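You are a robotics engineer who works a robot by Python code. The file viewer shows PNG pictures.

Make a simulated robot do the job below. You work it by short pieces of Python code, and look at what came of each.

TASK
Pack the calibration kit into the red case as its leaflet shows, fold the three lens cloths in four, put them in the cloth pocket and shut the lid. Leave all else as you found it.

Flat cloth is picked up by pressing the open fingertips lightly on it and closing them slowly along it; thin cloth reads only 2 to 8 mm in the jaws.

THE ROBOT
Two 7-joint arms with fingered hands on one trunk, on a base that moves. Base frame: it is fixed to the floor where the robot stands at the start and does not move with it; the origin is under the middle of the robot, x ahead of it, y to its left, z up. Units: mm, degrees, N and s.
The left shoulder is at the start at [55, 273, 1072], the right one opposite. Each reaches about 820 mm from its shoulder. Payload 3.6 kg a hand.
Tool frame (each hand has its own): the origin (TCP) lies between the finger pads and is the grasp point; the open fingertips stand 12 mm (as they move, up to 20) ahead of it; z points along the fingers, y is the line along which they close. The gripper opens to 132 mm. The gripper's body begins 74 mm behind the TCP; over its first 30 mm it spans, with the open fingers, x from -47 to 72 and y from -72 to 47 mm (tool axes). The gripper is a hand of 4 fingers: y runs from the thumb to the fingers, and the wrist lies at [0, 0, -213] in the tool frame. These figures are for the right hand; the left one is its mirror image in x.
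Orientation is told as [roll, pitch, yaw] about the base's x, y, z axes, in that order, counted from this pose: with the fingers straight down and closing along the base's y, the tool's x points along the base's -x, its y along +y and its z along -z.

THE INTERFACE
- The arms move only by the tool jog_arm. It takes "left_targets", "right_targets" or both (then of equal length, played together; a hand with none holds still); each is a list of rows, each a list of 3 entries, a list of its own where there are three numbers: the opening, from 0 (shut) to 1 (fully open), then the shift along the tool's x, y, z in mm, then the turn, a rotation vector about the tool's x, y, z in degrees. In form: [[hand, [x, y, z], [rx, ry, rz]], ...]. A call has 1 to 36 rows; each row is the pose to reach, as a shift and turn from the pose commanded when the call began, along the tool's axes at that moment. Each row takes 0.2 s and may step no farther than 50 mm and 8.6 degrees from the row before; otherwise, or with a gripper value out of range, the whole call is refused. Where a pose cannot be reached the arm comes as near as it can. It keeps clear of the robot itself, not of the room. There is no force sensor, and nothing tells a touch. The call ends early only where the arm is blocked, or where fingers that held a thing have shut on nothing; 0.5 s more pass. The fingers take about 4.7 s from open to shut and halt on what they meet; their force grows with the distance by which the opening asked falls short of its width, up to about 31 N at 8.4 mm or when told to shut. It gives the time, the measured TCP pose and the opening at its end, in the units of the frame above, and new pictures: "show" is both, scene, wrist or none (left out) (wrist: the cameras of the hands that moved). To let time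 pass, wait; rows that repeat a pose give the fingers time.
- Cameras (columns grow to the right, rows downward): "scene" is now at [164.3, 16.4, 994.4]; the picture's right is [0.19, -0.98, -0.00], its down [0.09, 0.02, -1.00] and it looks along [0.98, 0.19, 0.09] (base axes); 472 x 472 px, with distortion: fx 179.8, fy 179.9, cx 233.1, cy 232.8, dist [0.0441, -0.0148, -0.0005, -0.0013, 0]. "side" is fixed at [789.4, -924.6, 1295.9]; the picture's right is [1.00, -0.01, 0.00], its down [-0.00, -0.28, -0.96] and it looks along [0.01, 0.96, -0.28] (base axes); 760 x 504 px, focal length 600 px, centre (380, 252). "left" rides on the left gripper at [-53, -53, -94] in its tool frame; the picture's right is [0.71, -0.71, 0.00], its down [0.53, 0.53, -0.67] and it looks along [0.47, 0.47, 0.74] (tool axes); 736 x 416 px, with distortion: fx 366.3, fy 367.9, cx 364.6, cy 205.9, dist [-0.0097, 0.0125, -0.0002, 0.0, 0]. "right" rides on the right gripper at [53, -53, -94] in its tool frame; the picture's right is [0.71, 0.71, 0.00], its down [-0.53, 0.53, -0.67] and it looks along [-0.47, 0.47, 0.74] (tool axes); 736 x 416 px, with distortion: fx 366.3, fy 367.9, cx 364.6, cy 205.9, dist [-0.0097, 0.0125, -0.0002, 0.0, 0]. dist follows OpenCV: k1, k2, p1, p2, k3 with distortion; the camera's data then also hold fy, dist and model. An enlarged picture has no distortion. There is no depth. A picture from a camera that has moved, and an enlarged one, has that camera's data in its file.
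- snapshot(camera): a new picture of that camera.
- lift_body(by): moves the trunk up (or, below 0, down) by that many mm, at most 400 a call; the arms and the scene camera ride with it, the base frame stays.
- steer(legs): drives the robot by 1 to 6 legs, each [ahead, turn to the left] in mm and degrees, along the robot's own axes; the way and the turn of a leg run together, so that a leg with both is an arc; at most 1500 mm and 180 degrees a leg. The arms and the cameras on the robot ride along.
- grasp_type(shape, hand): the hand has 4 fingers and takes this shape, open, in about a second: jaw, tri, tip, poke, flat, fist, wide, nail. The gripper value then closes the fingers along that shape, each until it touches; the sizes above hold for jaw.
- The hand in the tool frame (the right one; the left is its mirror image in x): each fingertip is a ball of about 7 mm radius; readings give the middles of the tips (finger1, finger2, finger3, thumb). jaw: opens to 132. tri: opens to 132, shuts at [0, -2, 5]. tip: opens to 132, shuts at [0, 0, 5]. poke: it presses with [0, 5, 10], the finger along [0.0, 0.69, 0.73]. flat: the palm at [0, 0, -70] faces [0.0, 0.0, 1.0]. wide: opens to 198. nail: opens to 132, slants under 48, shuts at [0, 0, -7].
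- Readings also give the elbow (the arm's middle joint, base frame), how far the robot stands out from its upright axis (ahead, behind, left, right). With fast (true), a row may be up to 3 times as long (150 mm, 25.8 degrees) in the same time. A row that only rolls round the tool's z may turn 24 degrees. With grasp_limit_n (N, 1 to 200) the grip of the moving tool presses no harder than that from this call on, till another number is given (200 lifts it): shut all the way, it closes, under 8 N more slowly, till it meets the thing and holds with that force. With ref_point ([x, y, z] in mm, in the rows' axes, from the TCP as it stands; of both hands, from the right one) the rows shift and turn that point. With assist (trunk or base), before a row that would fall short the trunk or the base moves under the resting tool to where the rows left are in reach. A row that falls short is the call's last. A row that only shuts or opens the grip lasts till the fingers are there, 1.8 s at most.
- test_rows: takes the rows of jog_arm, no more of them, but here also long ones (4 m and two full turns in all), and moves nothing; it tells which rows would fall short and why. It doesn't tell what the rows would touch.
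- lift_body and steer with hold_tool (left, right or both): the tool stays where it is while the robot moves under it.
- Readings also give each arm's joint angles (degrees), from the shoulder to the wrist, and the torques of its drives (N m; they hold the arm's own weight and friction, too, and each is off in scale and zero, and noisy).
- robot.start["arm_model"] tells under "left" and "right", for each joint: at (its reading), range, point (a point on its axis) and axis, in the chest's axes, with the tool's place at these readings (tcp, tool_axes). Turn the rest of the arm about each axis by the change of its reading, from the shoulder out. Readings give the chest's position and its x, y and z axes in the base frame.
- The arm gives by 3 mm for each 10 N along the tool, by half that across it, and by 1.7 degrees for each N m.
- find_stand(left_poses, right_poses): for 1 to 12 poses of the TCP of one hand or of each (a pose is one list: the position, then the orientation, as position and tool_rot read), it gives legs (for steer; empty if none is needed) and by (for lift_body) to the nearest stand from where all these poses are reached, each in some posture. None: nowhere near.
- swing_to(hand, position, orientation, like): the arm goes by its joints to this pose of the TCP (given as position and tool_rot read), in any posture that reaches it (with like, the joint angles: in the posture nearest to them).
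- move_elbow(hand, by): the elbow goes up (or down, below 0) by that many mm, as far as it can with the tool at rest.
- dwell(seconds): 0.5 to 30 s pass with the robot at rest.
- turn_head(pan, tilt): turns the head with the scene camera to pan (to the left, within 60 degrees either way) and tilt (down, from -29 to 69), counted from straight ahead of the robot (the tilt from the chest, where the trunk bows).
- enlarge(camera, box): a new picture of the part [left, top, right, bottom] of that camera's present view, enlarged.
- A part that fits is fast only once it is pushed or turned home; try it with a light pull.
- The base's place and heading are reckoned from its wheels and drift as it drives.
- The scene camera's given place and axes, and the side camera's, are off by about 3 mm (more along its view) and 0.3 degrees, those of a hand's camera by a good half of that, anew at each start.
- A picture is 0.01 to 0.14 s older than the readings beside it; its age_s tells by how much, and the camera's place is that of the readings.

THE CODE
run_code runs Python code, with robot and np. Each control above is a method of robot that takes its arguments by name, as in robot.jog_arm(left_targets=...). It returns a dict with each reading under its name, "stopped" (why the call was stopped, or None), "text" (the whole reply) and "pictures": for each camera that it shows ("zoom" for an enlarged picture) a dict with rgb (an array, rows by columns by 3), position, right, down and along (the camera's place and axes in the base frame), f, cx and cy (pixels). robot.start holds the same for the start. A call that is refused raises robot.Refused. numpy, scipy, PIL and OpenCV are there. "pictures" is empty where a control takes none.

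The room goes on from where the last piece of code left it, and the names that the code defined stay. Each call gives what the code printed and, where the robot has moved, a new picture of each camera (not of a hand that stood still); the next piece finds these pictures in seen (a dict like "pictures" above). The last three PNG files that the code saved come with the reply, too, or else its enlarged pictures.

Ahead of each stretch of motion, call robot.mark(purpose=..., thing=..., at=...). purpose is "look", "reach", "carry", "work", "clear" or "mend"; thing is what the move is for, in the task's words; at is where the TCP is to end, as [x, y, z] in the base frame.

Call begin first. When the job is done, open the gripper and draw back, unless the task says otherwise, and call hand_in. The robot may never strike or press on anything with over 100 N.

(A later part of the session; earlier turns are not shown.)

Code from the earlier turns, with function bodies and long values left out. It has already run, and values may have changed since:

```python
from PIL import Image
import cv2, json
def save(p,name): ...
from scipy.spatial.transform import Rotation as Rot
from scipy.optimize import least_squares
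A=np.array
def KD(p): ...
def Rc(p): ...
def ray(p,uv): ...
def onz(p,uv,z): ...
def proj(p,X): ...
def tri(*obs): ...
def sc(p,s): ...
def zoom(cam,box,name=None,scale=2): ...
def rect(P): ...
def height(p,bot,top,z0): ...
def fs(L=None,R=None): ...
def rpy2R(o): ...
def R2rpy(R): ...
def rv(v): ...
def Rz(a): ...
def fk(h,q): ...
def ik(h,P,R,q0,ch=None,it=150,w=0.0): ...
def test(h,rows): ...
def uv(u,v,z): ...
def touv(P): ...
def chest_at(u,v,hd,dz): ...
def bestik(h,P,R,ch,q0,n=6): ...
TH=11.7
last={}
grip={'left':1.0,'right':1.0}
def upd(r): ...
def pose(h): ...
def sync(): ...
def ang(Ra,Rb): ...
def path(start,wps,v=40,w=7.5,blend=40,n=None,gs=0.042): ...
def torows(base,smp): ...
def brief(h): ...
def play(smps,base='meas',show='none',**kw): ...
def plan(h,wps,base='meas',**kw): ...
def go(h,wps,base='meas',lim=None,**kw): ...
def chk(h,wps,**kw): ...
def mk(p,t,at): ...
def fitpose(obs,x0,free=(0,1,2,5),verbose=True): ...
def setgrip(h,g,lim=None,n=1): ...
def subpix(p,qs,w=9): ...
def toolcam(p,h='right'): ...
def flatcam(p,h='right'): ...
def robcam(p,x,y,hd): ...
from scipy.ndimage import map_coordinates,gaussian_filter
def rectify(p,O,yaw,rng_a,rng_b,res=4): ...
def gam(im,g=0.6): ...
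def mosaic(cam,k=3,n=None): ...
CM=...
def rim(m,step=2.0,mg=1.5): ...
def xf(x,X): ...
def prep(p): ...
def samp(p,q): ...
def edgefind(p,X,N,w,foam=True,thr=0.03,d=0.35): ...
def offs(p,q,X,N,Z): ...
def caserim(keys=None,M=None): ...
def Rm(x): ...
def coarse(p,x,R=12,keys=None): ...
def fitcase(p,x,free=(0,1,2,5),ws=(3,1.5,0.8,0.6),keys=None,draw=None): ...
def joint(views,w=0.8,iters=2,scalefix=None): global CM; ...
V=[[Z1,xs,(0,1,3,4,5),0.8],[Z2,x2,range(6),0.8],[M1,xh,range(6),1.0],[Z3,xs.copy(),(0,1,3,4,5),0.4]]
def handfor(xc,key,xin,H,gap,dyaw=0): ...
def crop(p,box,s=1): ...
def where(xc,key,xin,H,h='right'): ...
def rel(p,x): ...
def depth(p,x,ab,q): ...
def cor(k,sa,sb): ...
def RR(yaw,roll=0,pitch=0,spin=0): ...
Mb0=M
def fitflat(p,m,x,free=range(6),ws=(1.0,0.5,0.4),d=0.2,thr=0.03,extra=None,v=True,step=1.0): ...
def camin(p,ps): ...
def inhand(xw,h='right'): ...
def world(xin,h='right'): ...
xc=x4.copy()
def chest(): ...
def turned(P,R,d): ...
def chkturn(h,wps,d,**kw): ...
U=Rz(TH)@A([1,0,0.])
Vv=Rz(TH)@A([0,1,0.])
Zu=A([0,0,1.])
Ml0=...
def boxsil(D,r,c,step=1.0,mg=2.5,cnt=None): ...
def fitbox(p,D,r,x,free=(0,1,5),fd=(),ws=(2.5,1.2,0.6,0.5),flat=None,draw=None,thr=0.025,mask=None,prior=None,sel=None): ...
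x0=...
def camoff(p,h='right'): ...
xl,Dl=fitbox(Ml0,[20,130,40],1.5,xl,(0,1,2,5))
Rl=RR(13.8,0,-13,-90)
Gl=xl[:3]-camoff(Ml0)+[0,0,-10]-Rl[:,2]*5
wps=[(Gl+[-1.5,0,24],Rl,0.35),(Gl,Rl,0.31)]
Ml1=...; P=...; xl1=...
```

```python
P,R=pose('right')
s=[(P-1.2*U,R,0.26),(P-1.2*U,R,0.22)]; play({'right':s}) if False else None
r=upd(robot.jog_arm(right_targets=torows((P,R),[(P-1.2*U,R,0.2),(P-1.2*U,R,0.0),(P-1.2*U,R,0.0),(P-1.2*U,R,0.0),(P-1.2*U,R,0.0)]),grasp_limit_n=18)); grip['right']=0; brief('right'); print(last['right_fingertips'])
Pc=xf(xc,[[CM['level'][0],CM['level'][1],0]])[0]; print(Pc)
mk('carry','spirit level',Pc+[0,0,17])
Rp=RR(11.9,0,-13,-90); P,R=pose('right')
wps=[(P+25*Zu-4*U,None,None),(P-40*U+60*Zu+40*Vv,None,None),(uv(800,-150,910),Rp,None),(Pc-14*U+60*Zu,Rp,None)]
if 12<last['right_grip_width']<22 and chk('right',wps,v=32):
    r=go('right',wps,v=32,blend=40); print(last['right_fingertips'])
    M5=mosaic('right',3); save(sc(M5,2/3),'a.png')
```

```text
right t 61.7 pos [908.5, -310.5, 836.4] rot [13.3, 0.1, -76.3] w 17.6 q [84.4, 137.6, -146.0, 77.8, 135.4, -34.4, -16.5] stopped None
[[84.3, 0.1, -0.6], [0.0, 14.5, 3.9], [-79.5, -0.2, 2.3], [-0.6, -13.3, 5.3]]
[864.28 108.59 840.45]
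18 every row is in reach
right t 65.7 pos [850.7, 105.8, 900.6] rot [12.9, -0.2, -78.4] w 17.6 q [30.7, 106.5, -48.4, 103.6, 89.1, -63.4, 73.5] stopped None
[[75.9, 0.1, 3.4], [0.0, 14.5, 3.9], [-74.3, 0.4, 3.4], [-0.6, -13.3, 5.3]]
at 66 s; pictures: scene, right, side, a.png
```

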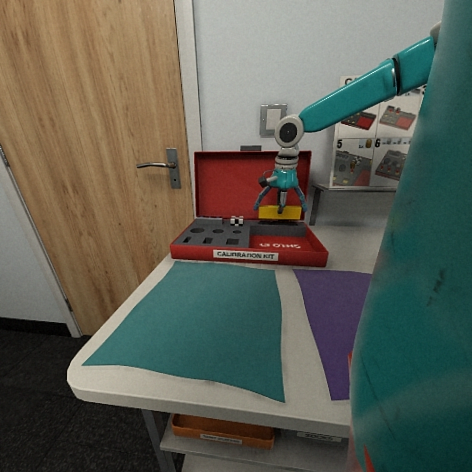

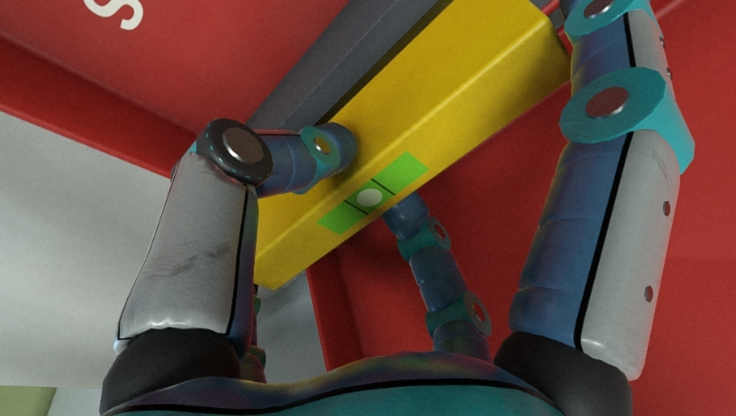

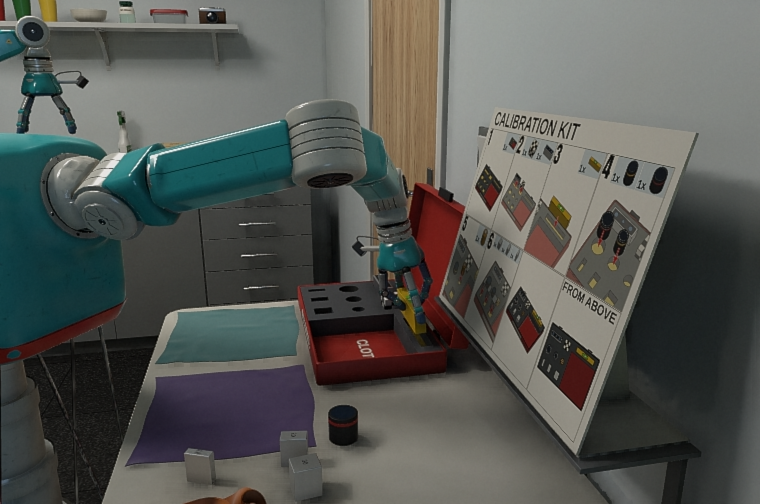

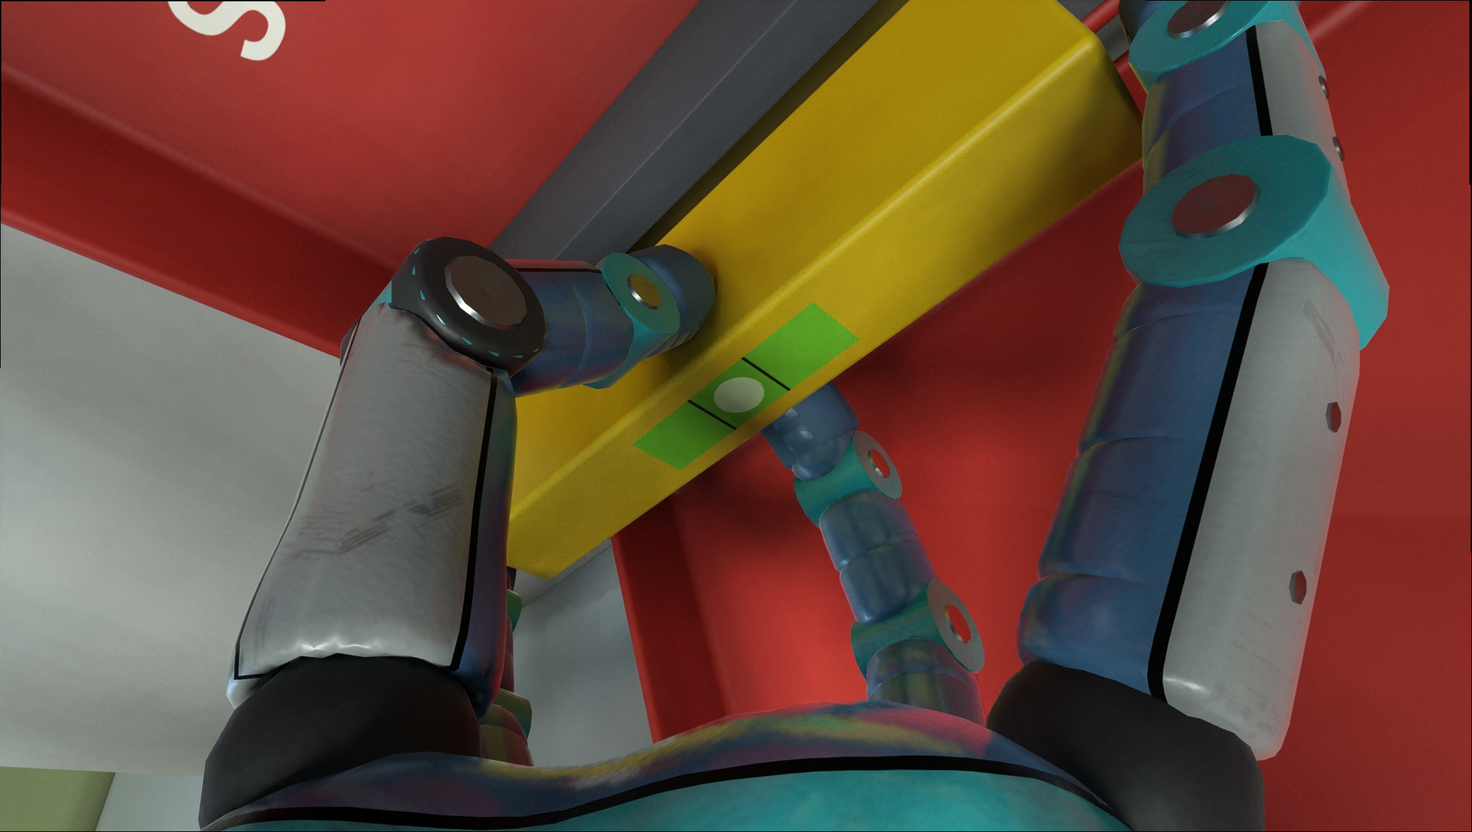

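```python
xi0=inhand(xl1) if False else None
x0=fitpose([(sc(M5,2/3),[(-5.5,20,0),(5.5,20,0),(5.5,-20,0),(-5.5,-20,0)],[(814,303),(859,340),(680,470),(633,445)])],[*(pose('right')[0]+[0,0,5]),0,0,12],(0,1,2,5))
g1=fitflat(Ml1,[0,0,11,40],xl1+[0,0,0.5,0,0,0],(0,1,2)); print('panel in level',Rm(xl1).T@(g1[:3]-xl1[:3]))
xw,_=fitbox(M5,[20,130,40],1.5,x0-[0,0,0.5,0,0,0],range(6),draw='a.png')
g2=fitflat(M5,[0,0,11,40],xw+[0,0,0.5,0,0,0],(0,1,2)); print('panel in level',Rm(xw).T@(g2[:3]-xw[:3]))
xin=inhand(xw); where(xc,'level',xin,40)
Zc=zoom('scene',[225,185,320,280],'c.png',2); Zs=zoom('side',[370,290,470,356],'b.png',1.5)
xcC=fitcase(Zc,coarse(Zc,xc,6),(0,1,2,5),ws=(4,2,1.2,1))
```

```text
fit [850.82 108.   906.66   0.     0.    11.57] rms px 1.47
flat [ 909.18 -308.65  841.3    -0.22   -0.46   13.58] n 102 of 102 med 0.032
panel in level [ 0.23 -0.11  0.14]
box [848.31 106.61 909.21   2.3   -2.45  14.49] [ 20. 130.  40.] good 241 of 380 med 0.043
flat [851.86  92.26 908.91   2.3   -2.45  14.49] n 46 of 102 med 0.048
panel in level [ -0.17 -14.78   0.3 ]
bottom [-14.3    3.09  28.87] top [-15.8    1.48  68.81] rot [ 2.21 -2.24  2.58]
case [822.03 237.7  841.47   0.1   -0.2   12.31] n 245 of 320 rms 0.2
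at 66 s; pictures: a.png, c.png, b.png
```

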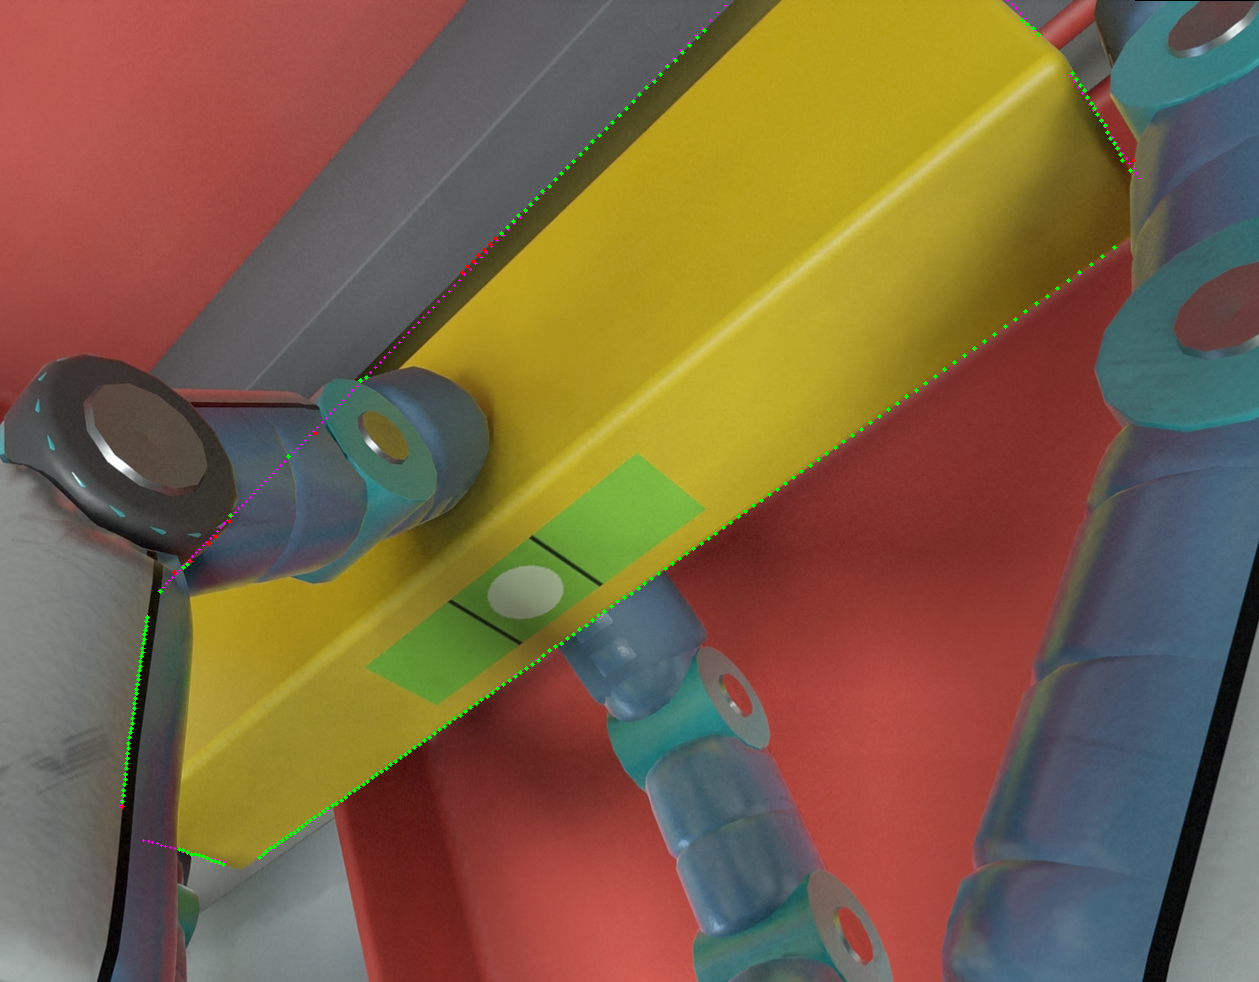

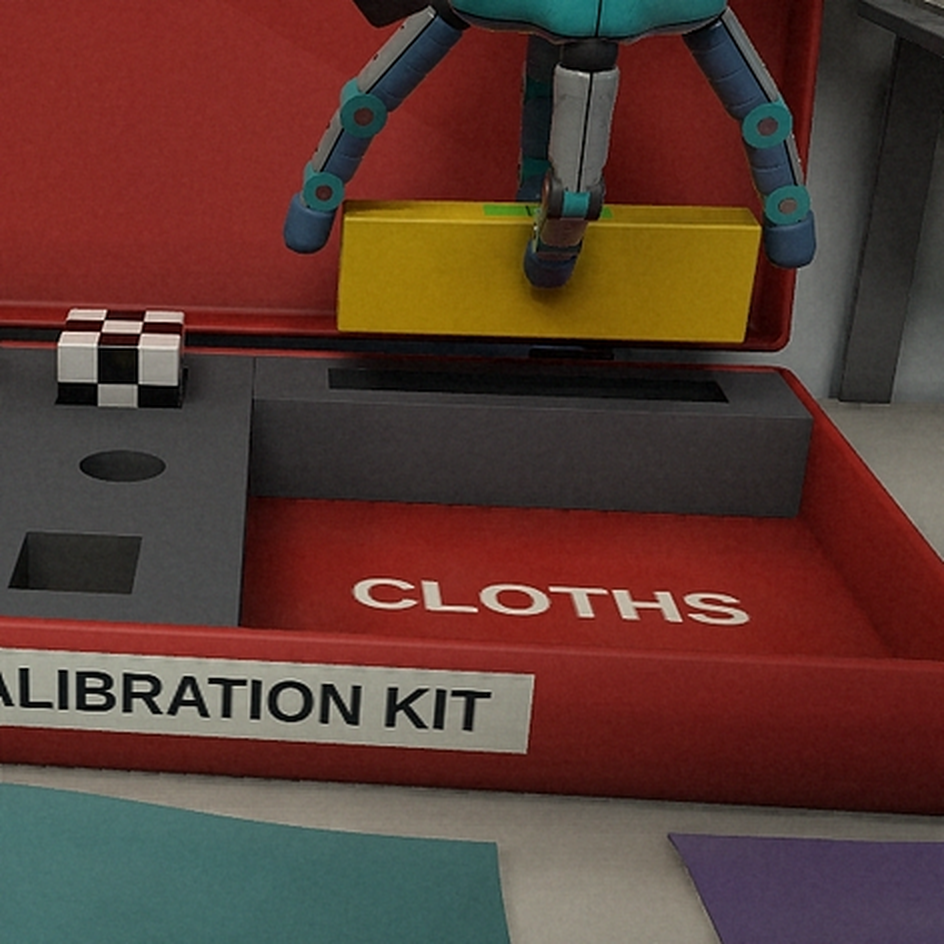

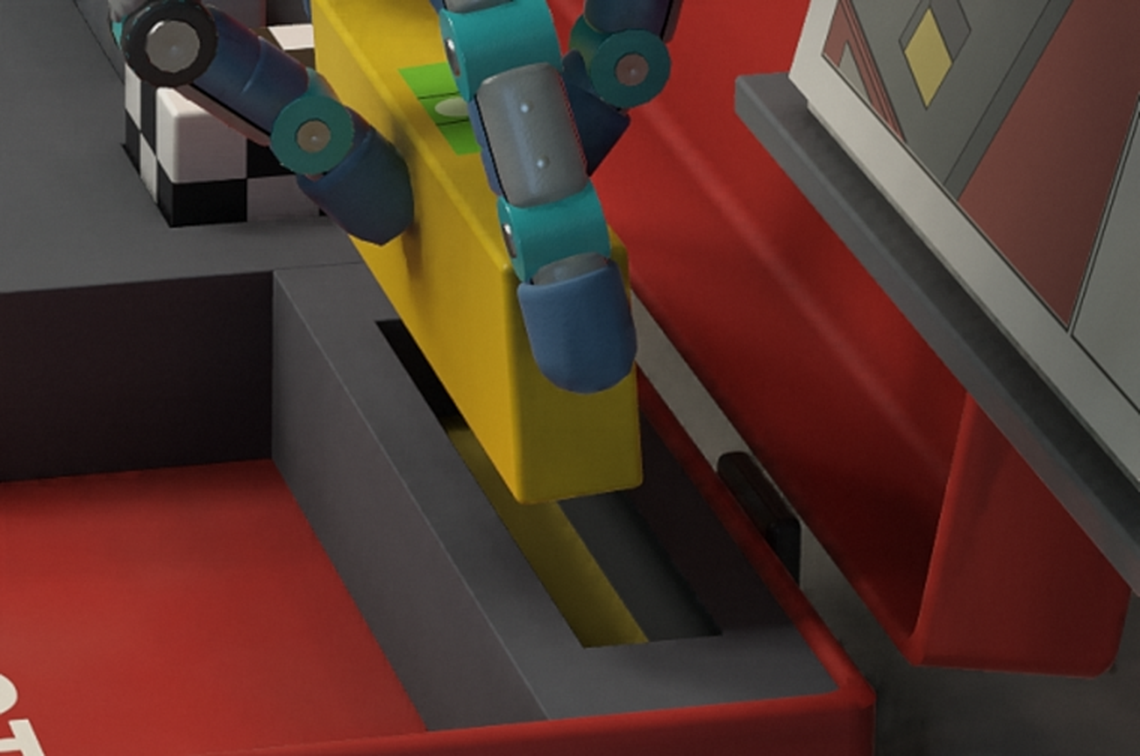

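```python
def edgein(p,X,N,w,inside,outside=None,d=0.25,thr=0.025):
    ts=np.arange(-w-d*3,w+d*3+1e-6,0.07); Y=X[:,None]+N[:,None]*ts[None,:,None]
    q=proj(p,Y.reshape(-1,3)).reshape(len(X),len(ts),2); c=samp(p,q); k=max(1,int(round(d/0.07)))
    g=np.linalg.norm(c[:,2*k:]-c[:,:-2*k],axis=2); g=gaussian_filter(np.nan_to_num(g),(0,2)); g[:,:2*k]=0; g[:,-2*k:]=0
    c2=np.nan_to_num(c)**2*255; i_=np.roll(c2,2*k,1)[:,k:-k]; o_=np.roll(c2,-2*k,1)[:,k:-k]
    m=inside(i_) if inside else np.ones(g.shape,bool)
    if outside: m&=outside(o_)
    g=np.where(m,g,0); i=g.argmax(1); ok=(g[np.arange(len(X)),i]>thr)&np.isfinite(c).all((1,2))
    return q[np.arange(len(X)),i+k],ok
yellow=lambda c:(c[...,0]>2.2*c[...,2])&(c[...,1]>0.6*c[...,0])&(c[...,0]>55)
notfinger=lambda c:~((c[...,2]>1.25*c[...,0]+3))
def fitmulti(views,sil,x,free=range(6),ws=(3,1.5,0.8,0.6),inside=None,outside=notfinger,draw=None,prior=None,v=True):
    "views: (cam,weight[,mask]); sil(c)->X,N,Z in the part's frame"
    x=A(x,float); free=list(free)
    for w in ws:
        E=[]
        for vw in views:
            p=vw[0]; c=Rm(x).T@(A(p['position'])-x[:3]); X,N,Z=sil(c); mmpx=np.linalg.norm(c)/p['f']
            q,ok=edgein(p,xf(x,X),N@Rm(x).T,w,inside,outside,d=max(0.2,2*mmpx))
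            if len(vw)>2: ok&=vw[2](q)
            E.append((p,vw[1],X,N,Z,q,ok))
        def parts(y): R=Rm(y); return [wt*offs(p,q[ok],xf(y,X[ok]),N[ok]@R.T,Z[ok]@R.T) for p,wt,X,N,Z,q,ok in E]
        def res(f):
            y=x.copy(); y[free]=f; o=np.concatenate(parts(y)); return o if prior is None else np.r_[o,prior(y)]
        s=least_squares(res,x[free],loss='cauchy',f_scale=max(0.12,w/6)); x[free]=s.x
    ps=parts(x)
    if v: print('fit',x,[(int((np.abs(o)<0.3).sum()),len(o),float(np.median(np.abs(o)).round(2)) if len(o) else 0) for o in ps])
    if draw:
        ims=[]
        for (p,wt,X,N,Z,q,ok),o in zip(E,ps):
            im=gam(p['rgb'],0.7).copy(); pp=proj(p,xf(x,X))
            for a in pp: cv2.circle(im,(int(a[0]),int(a[1])),1,(255,0,255),-1)
            for a,gg in zip(q[ok],np.abs(o)<0.3): cv2.circle(im,(int(a[0]),int(a[1])),1 if im.shape[1]<1500 else 2,(0,255,0) if gg else (255,0,0),-1)
            l,t=np.maximum(pp.min(0)-70,0).astype(int); rr,b=(pp.max(0)+70).astype(int); im=im[t:b,l:rr]; k=min(700/im.shape[0],(1500/len(E))/im.shape[1]); im=cv2.resize(im,None,fx=k,fy=k,interpolation=cv2.INTER_AREA if k<1 else cv2.INTER_CUBIC)
            ims.append(np.pad(im,((0,702-im.shape[0]),(0,4),(0,0))))
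        Image.fromarray(np.hstack(ims)).save(draw)
    return x
def torel(xw,xc): return np.r_[Rm(xc).T@(xw[:3]-xc[:3]),Rot.from_matrix(Rm(xc).T@Rm(xw)).as_euler('xyz',degrees=True)]
def toabs(y,xc): return np.r_[xf(xc,[y[:3]])[0],Rot.from_matrix(Rm(xc)@Rm(y)).as_euler('xyz',degrees=True)]
silL=lambda c:boxsil([20,130,40],1.5,c)
xw=fitmulti([(M5,1)],silL,x0+[0,0,0,0,-3,0],inside=yellow,ws=(4,2,1,.6))
g2=fitflat(M5,[0,0,11,40],xw+[0,0,0.2,0,0,0],(0,1,2)); print('panel in level',Rm(xw).T@(g2[:3]-xw[:3])); print(torel(xw,xc))
Zs=zoom('side',[365,275,475,348],None,1.5)
XS=V[0][1]
y=fitmulti([(rel(Zc,xcC),1),(rel(Zs,XS),1)],silL,torel(xw,xc),inside=yellow,draw='a.png'); print(CM['level'])
print(fitcase(M5,xc,(0,2),keys=['level','cloth']))
```

```text
fit [851.55 107.44 905.87  -0.58  -4.34  11.43] [(221, 235, 0.04)]
flat [850.69 108.02 906.69  -0.58  -4.34  11.43] n 102 of 102 med 0.044
panel in level [-0.67  0.73  0.87]
[   2.68 -134.84   65.46   -0.68   -4.14   -0.48]
fit [   1.2  -136.55   63.89   -0.42   -4.34   -0.41] [(327, 351, 0.05), (181, 206, 0.09)]
[np.float64(15.14048078975091), np.float64(-136.4647267457332), np.float64(22.1281350685737), np.float64(132.0737637295084)]
case [827.49 238.98 833.72   0.1   -0.2   11.92] n 79 of 80 rms 0.086
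[827.49 238.98 833.72   0.1   -0.2   11.92]
at 66 s; pictures: a.png
```

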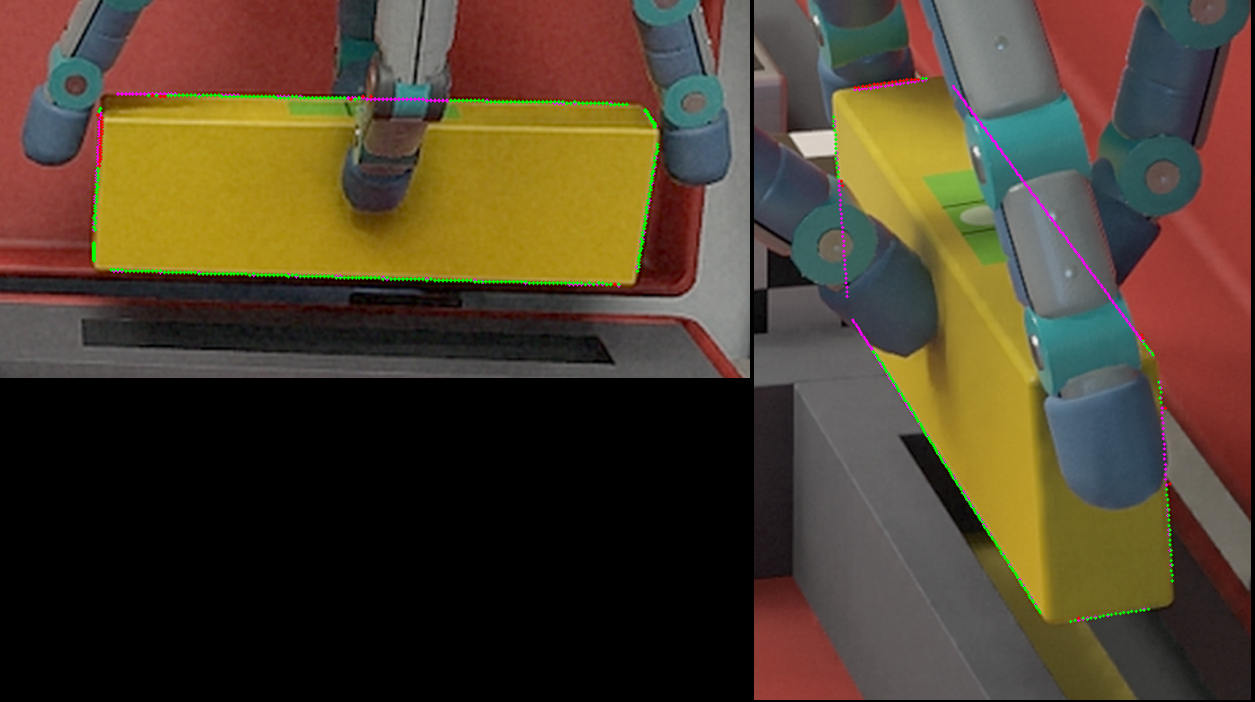

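```python
xin=inhand(toabs(y,xc))
P,R=handfor(xc,'level',xin,40,4); print(P,R2rpy(R))
wps=[(P+[-1,0,9],R,None),(P,R,None)]
if chk('right',wps,v=10):
    r=go('right',wps,v=9,blend=10)
    Zc=zoom('scene',[240,190,320,270],None,2); Zs=zoom('side',[370,285,470,351],None,1.5)
    y=fitmulti([(rel(Zc,xcC),1),(rel(Zs,XS),1)],silL,torel(world(xin),xc),inside=yellow,draw='a.png',ws=(2,1,.6))
    where(xc,'level',xin,40); xin=inhand(toabs(y,xc)); where(xc,'level',xin,40)
    print(fitcase(Zc,xcC,(0,1),ws=(1.5,1),keys=['level','cloth']),fitcase(Zs,XS,(0,1),ws=(1.5,1),keys=['level','cloth']))
    save(Zs,'b.png');save(Zc,'c.png')
```

```text
[864.1  108.78 880.75] [  8.56   0.22 -77.96]
5 every row is in reach
right t 67.2 pos [864.2, 108.2, 880.4] rot [8.7, 0.6, -78.0] w 17.6 q [30.6, 102.3, -48.8, 95.7, 93.2, -64.0, 66.0] stopped None
fit [  15.56 -136.87   43.95    0.28   -0.06   -0.05] [(336, 357, 0.04), (181, 201, 0.03)]
bottom [ 0.06 -0.35  3.65] top [-0.04 -0.62 43.65] rot [ 0.38 -0.14 -0.04]
bottom [ 0.46 -0.21  3.95] top [ 0.42 -0.41 43.95] rot [ 0.28 -0.06 -0.05]
case [822.51 237.85 841.47   0.1   -0.2   12.31] n 157 of 184 rms 0.191
case [823.73 237.37 845.5    0.29  -0.15  11.54] n 133 of 190 rms 0.107
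[822.51 237.85 841.47   0.1   -0.2   12.31] [823.73 237.37 845.5    0.29  -0.15  11.54]
at 67 s; pictures: scene, right, side, a.png, b.png, c.png
```

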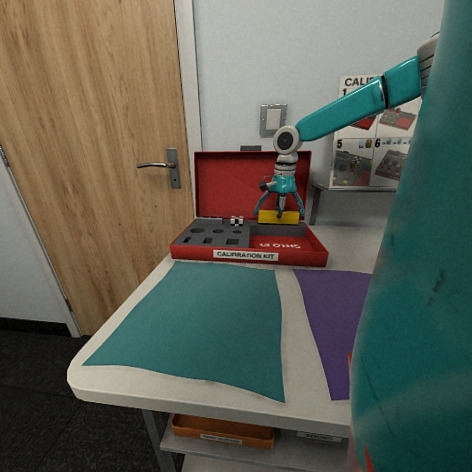

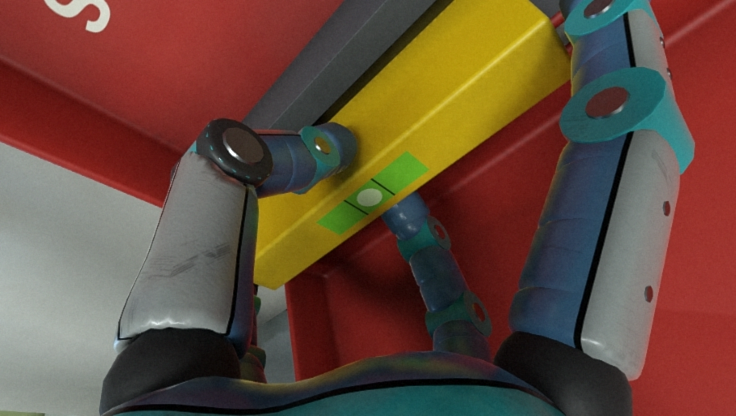

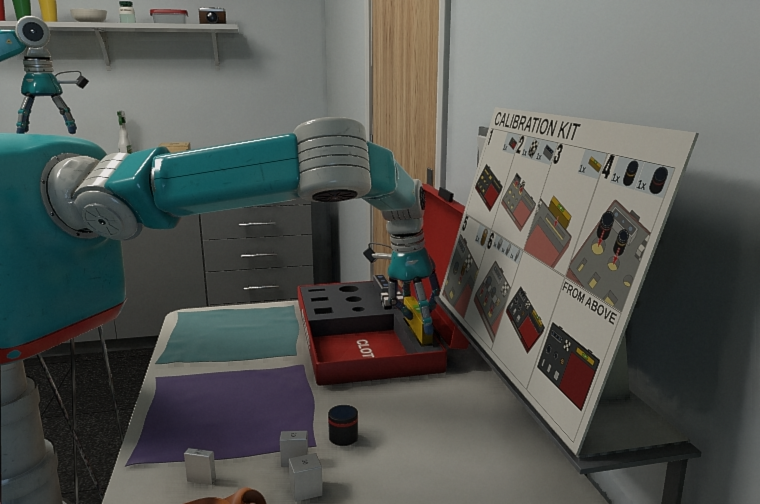

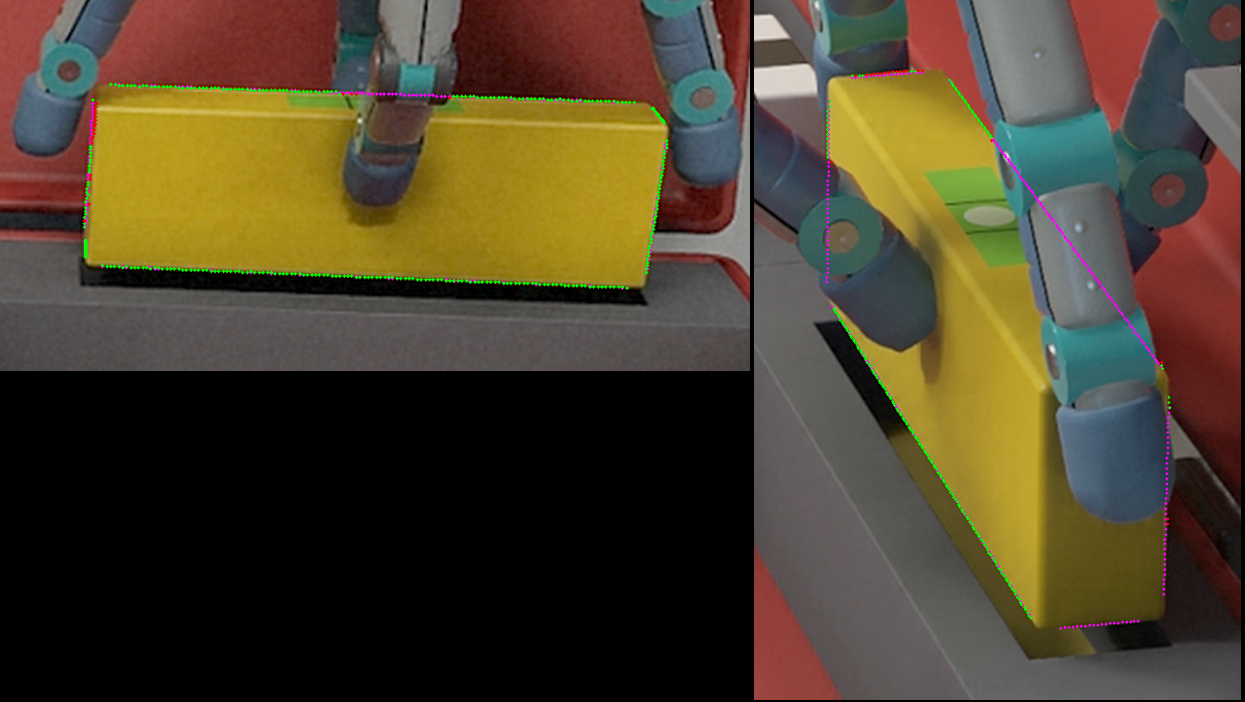

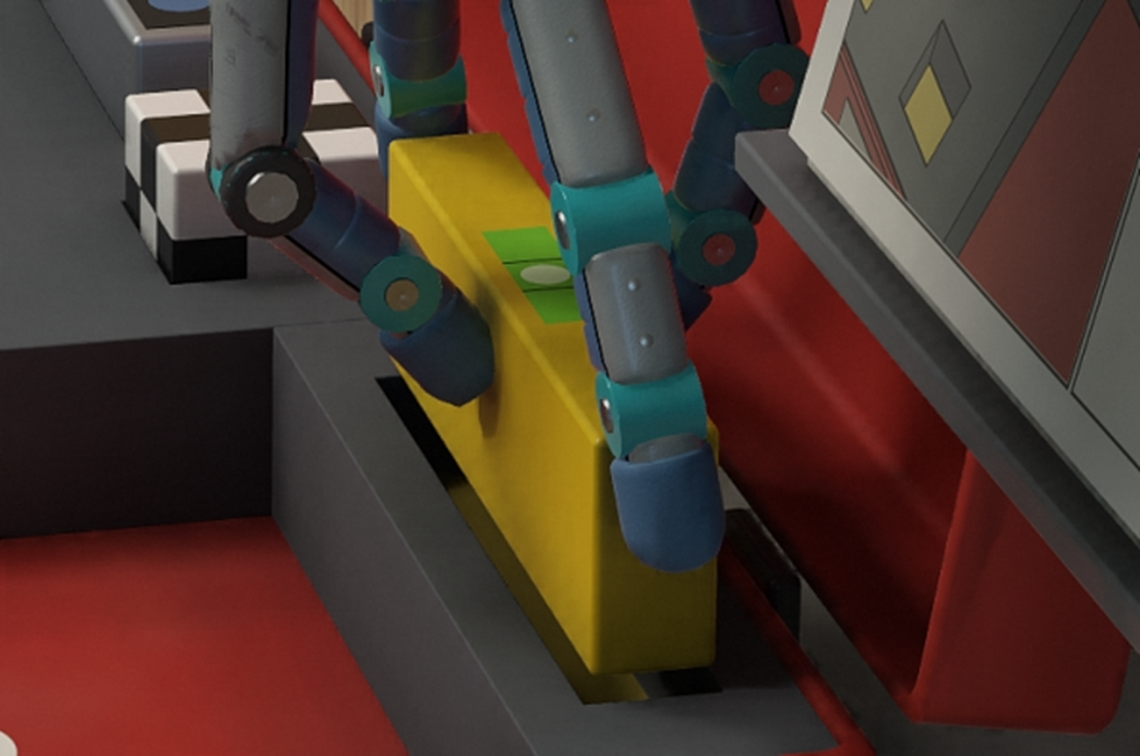

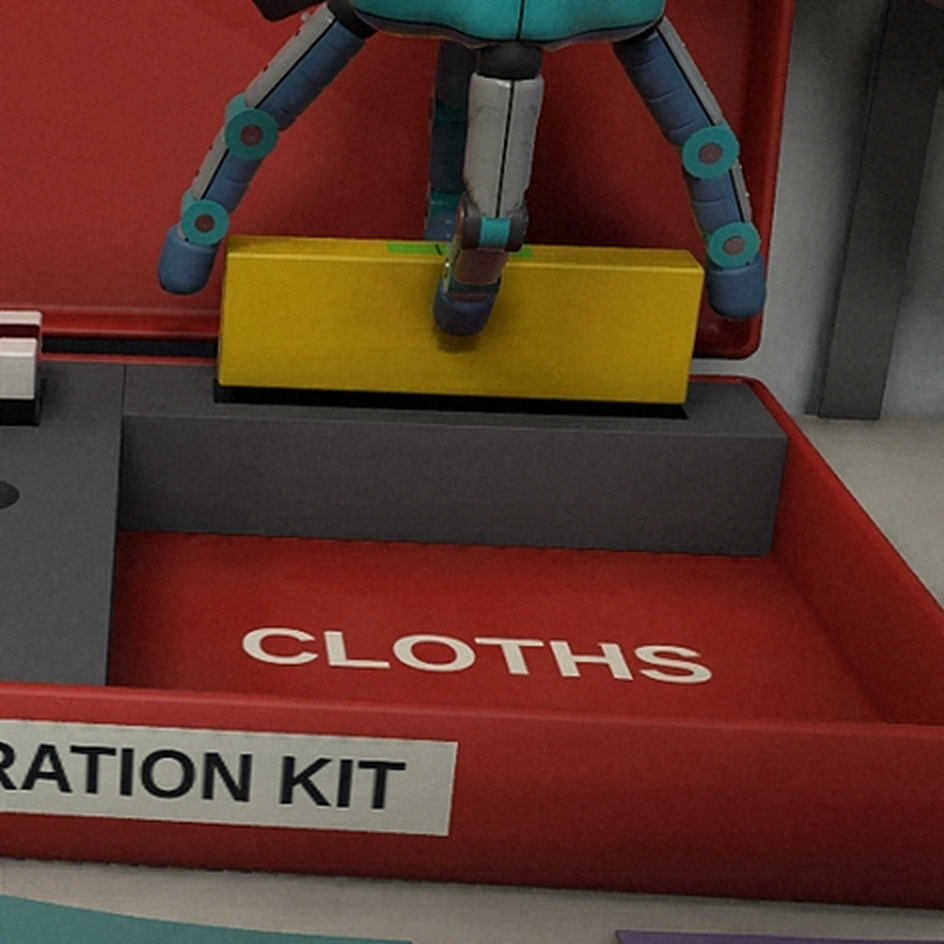

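```python
def insert(key,xin,H,final,g_open,thing,dyaw=0):
    P,R=handfor(xc,key,xin,H,2.0,dyaw); P3,_=handfor(xc,key,xin,H,-5,dyaw)
    s=plan('right',[(P,R,None)],n=2,blend=0); s+=path(s[-1],[(P3,None,None)],n=3,blend=0)
    play({'right':s}); where(xc,key,xin,H)
    if last['stopped'] or pose('right')[0][2]-P3[2]>1.5: print('not in'); return False
    P,R=handfor(xc,key,xin,H,final,dyaw)
    go('right',[(P,R,None)],n=4,blend=0); where(xc,key,xin,H)
    if last['stopped'] or pose('right')[0][2]-P[2]>1.8: print('not down'); return False
    mk('clear',thing,P+[0,0,45]); setgrip('right',g_open); return True
if insert('level',xin,40,-17.3,0.25,'spirit level'):
    P,R=pose('right')
    r=go('right',[(P+35*Zu-3*U,None,0.3),(uv(740,-150,925),RR(12,0,0,-60),0.5)],v=35,blend=35)
    r=upd(robot.grasp_type(shape='jaw',hand='right')); grip['right']=1.0; brief('right')
    Zc=zoom('scene',[180,190,330,280],'c.png',2)
```

```text
right t 68.5 pos [863.8, 108.7, 871.2] rot [8.7, 0.1, -77.7] w 17.6 q [30.3, 101.1, -49.2, 95.4, 92.0, -63.8, 66.2] stopped None
bottom [ 0.14  0.04 -5.25] top [ 0.1   0.19 34.75] rot [-0.22 -0.06  0.25]
right t 69.6 pos [863.7, 108.6, 859.0] rot [8.6, 0.2, -77.7] w 17.6 q [29.6, 100.0, -49.7, 95.0, 91.0, -62.6, 66.6] stopped None
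bottom [ -0.09  -0.   -17.45] top [-0.06  0.08 22.55] rot [-0.12  0.04  0.25]
right t 71.1 pos [863.9, 108.3, 859.8] rot [8.7, 0.2, -77.7] w 33.6 q [29.6, 100.1, -49.6, 95.0, 91.0, -62.7, 66.6] stopped None
[[94.8, -0.3, -9.5], [0.5, 23.0, 4.9], [-95.3, -0.7, -8.4], [-0.2, -22.5, 4.9]]
right t 73.2 pos [754.5, 3.6, 925.1] rot [-0.1, 0.4, -48.1] w 65.5 q [27.5, 131.4, -59.8, 123.2, 115.4, -49.3, 29.6] stopped None
right t 74.1 pos [754.4, 3.5, 925.2] rot [-0.1, 0.4, -48.2] w 128.0 q [27.5, 131.3, -59.8, 123.2, 115.4, -49.3, 29.7] stopped None
at 74 s; pictures: scene, right, side, c.png
```

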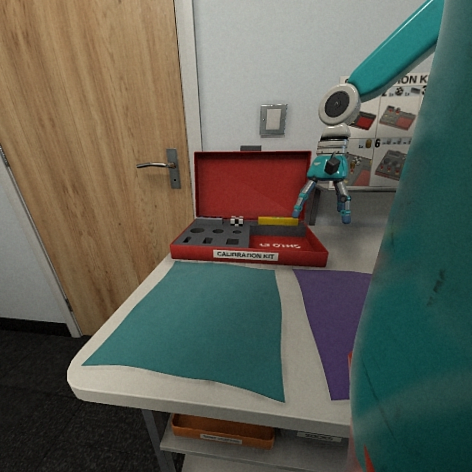

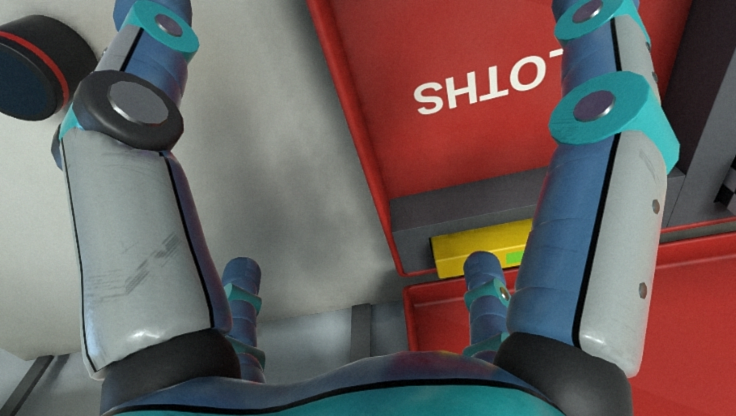

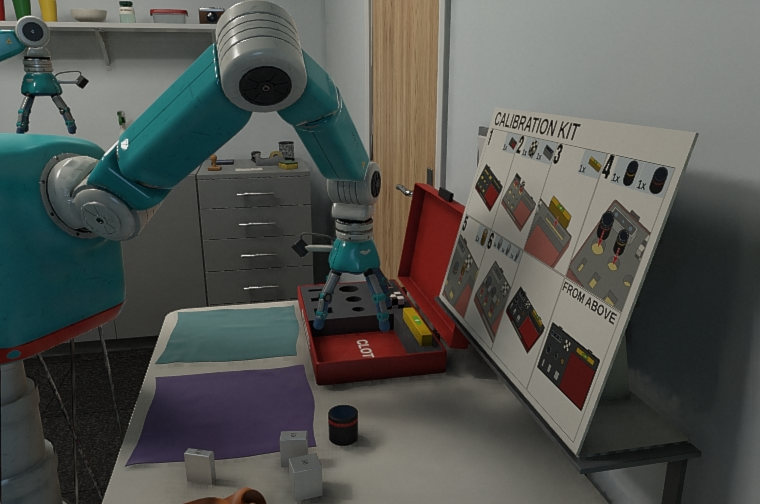

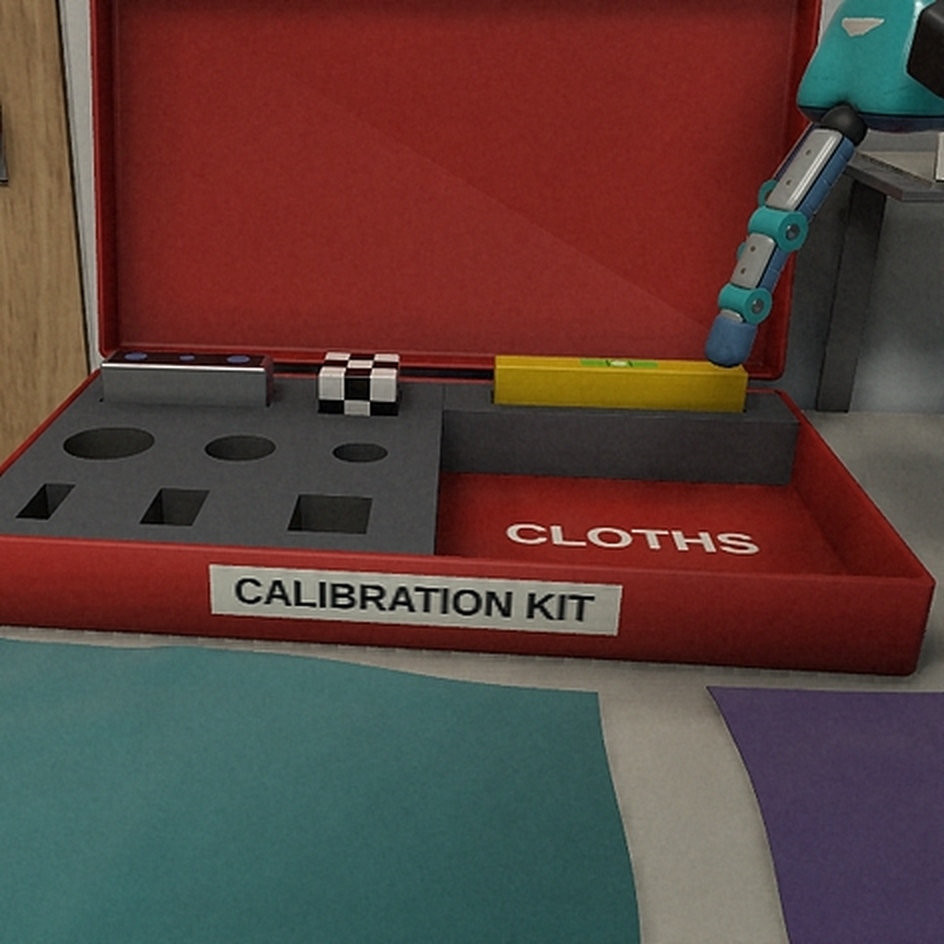

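```python
def cylsil(Dm,H,r,c,step=1.0):
    R=Dm/2; c=A(c,float); X=[];N=[];Z=[]
    for z,sz in((-r,1),(-H+r,-1)):
        for ph in np.arange(0,2*np.pi,step/R):
            rad=A([np.cos(ph),np.sin(ph),0]); p=rad*(R-r)+[0,0,z]; d=c-p; e=A([-rad[1],rad[0],0])
            if (d[2]*sz>0)==(d@rad>0) or abs(d@rad)<0.15*np.linalg.norm(d[:2]): continue
            n=np.cross(e,d); n/=np.linalg.norm(n)
            if n@(rad+[0,0,sz])<0: n=-n
            X.append(p+r*n);N.append(n);Z.append(np.cross(n,e))
    p0=np.arctan2(c[1],c[0]); da=np.arccos(R/np.linalg.norm(c[:2]))
    for ph in(p0-da,p0+da):
        n=A([np.cos(ph),np.sin(ph),0])
        for z in np.arange(-H+2.5,-2,step): X.append(n*R+[0,0,z]);N.append(n);Z.append(np.cross(n,[0,0,1]))
    return A(X),A(N),A(Z)
dark=lambda c:(c.max(-1)<75)
print(onz(Mb0,(415,120),841))
Gn=A([743,-177,888]); Rn=RR(-40)
wps=[(Gn+[5,20,12],Rn,0.62),(Gn,Rn,0.52)]
if chk('right',wps+[(Gn-[0,0,52],Rn,None)],v=30):
    mk('reach','large lens',Gn-[0,0,50])
    r=go('right',wps,v=30,blend=40,gs=0.045); print(last['right_fingertips'])
    Mn=mosaic('right',2); save(Mn,'a.png')
```

```text
[ 742.66 -167.06  841.  ]
13 every row is in reach
right t 76.8 pos [743.0, -177.2, 888.4] rot [0.1, 0.0, -40.1] w 62.2 q [35.4, 144.8, -101.1, 126.3, 121.1, -29.9, -13.2] stopped None
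[[36.3, 0.1, 4.7], [0.4, 38.6, 4.5], [-38.8, 0.4, 4.8], [-0.5, -37.6, 5.8]]
at 77 s; pictures: scene, right, side, a.png
```

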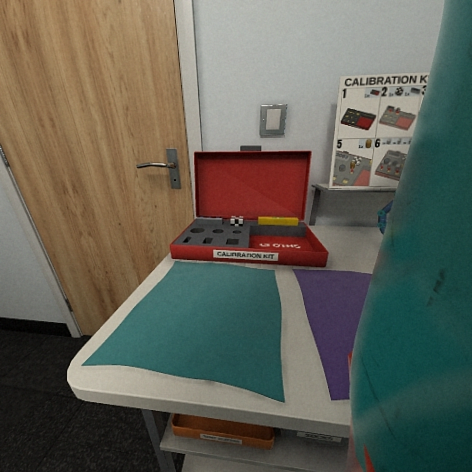

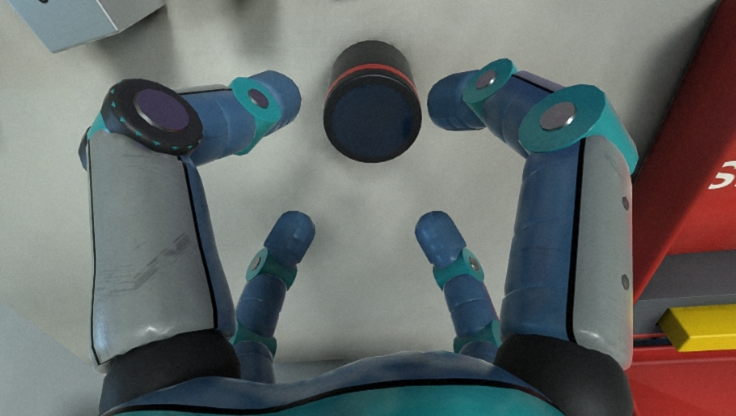

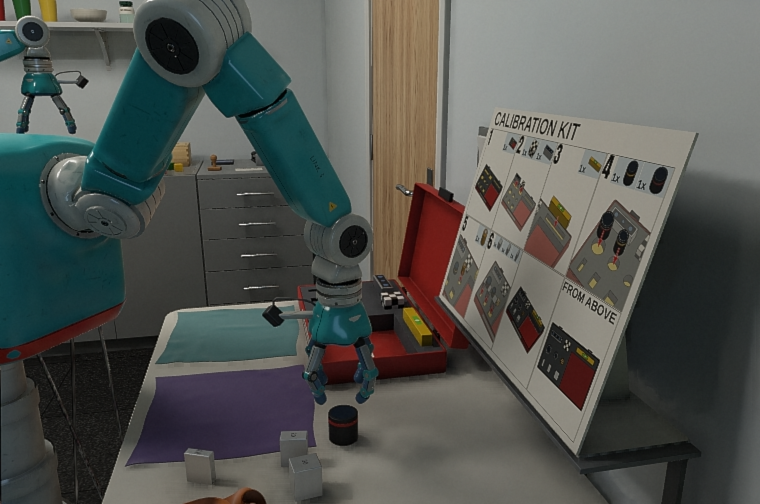

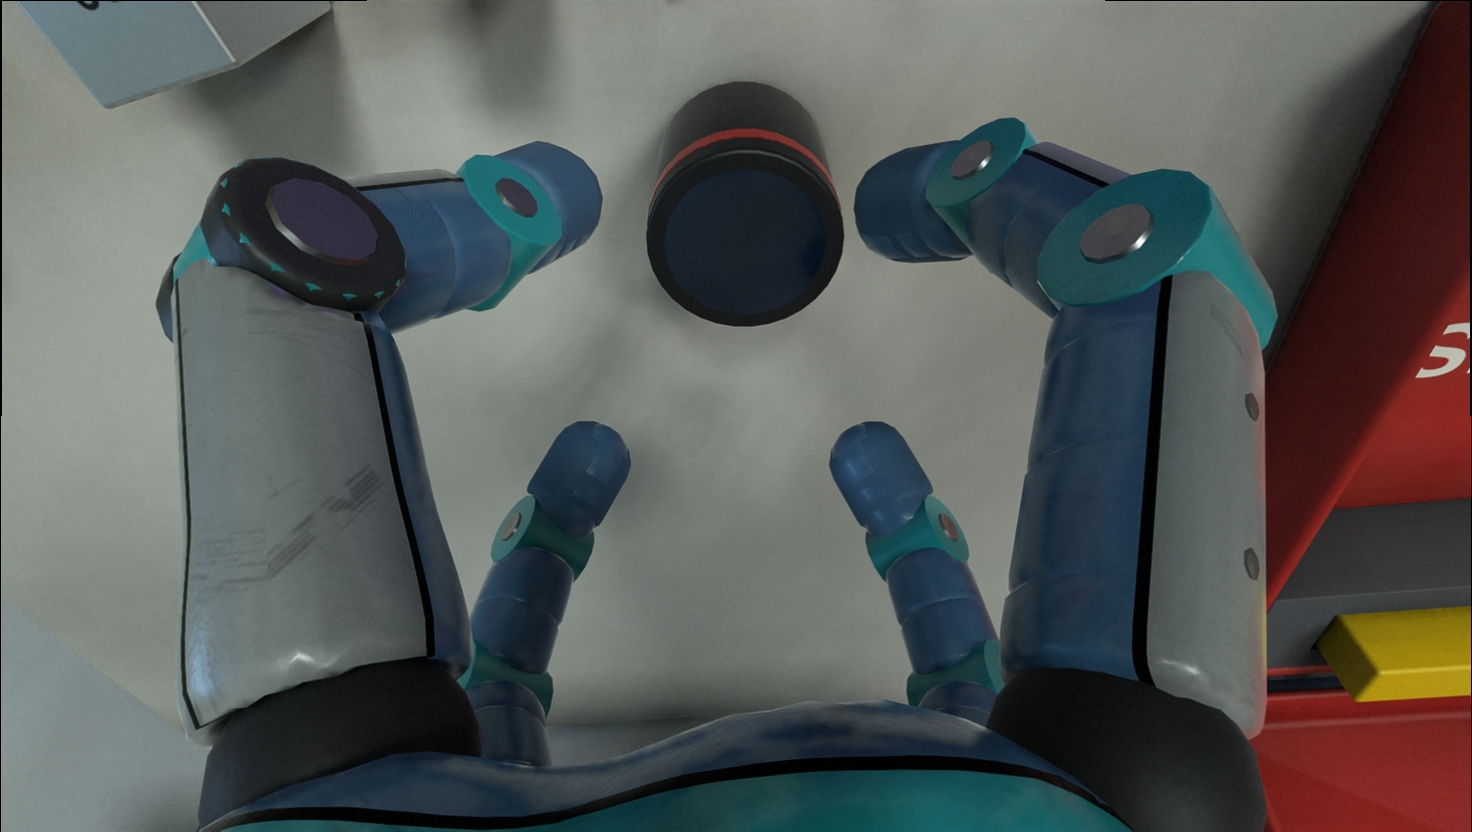

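```python
silN=lambda c:cylsil(42,40,1.0,c)
x0=np.r_[onz(Mn,(745,241),841.5),0,0,0]
xn=fitmulti([(Mn,1)],silN,x0,(0,1,2),inside=lambda c:c.max(-1)<130,draw='a.png')
G=xn[:3]-camoff(Mn)+[0,0,-4.5]; print(G,camoff(Mn))
def descend(G,R,g0,g1):
    wps=[(G+[0,0,24],R,g0),(G,R,g1)]
    if chk('right',wps,v=16): go('right',wps,v=16,blend=14); print(last['right_fingertips']); return not last['stopped']
if abs(xn[2]-841.5)<2.5 and descend(G,Rn,0.47,0.44):
    Mn1=mosaic('right',2); xn1=fitmulti([(Mn1,1)],silN,xn,(0,1,2),inside=lambda c:c.max(-1)<130,draw='b.png'); print(inhand(xn1-np.r_[camoff(Mn1),0,0,0]))
```

```text
fit [ 745.42 -172.35  843.43    0.      0.      0.  ] [(150, 191, 0.05)]
[ 745.64 -173.78  839.13] [-0.21  1.43 -0.21]
6 every row is in reach
right t 78.6 pos [745.8, -173.7, 839.1] rot [0.1, 0.0, -40.1] w 58.8 q [31.5, 135.1, -103.0, 124.0, 115.7, -20.9, -6.8] stopped None
[[34.8, -0.3, 5.6], [-0.3, 36.1, 5.0], [-35.8, -0.3, 5.2], [-0.4, -35.4, 4.6]]
fit [ 745.2  -172.    843.59    0.      0.      0.  ] [(144, 190, 0.05)]
[-0.47 -0.03  4.39 -0.08  0.06 40.1 ]
at 79 s; pictures: scene, right, side, a.png, b.png
```

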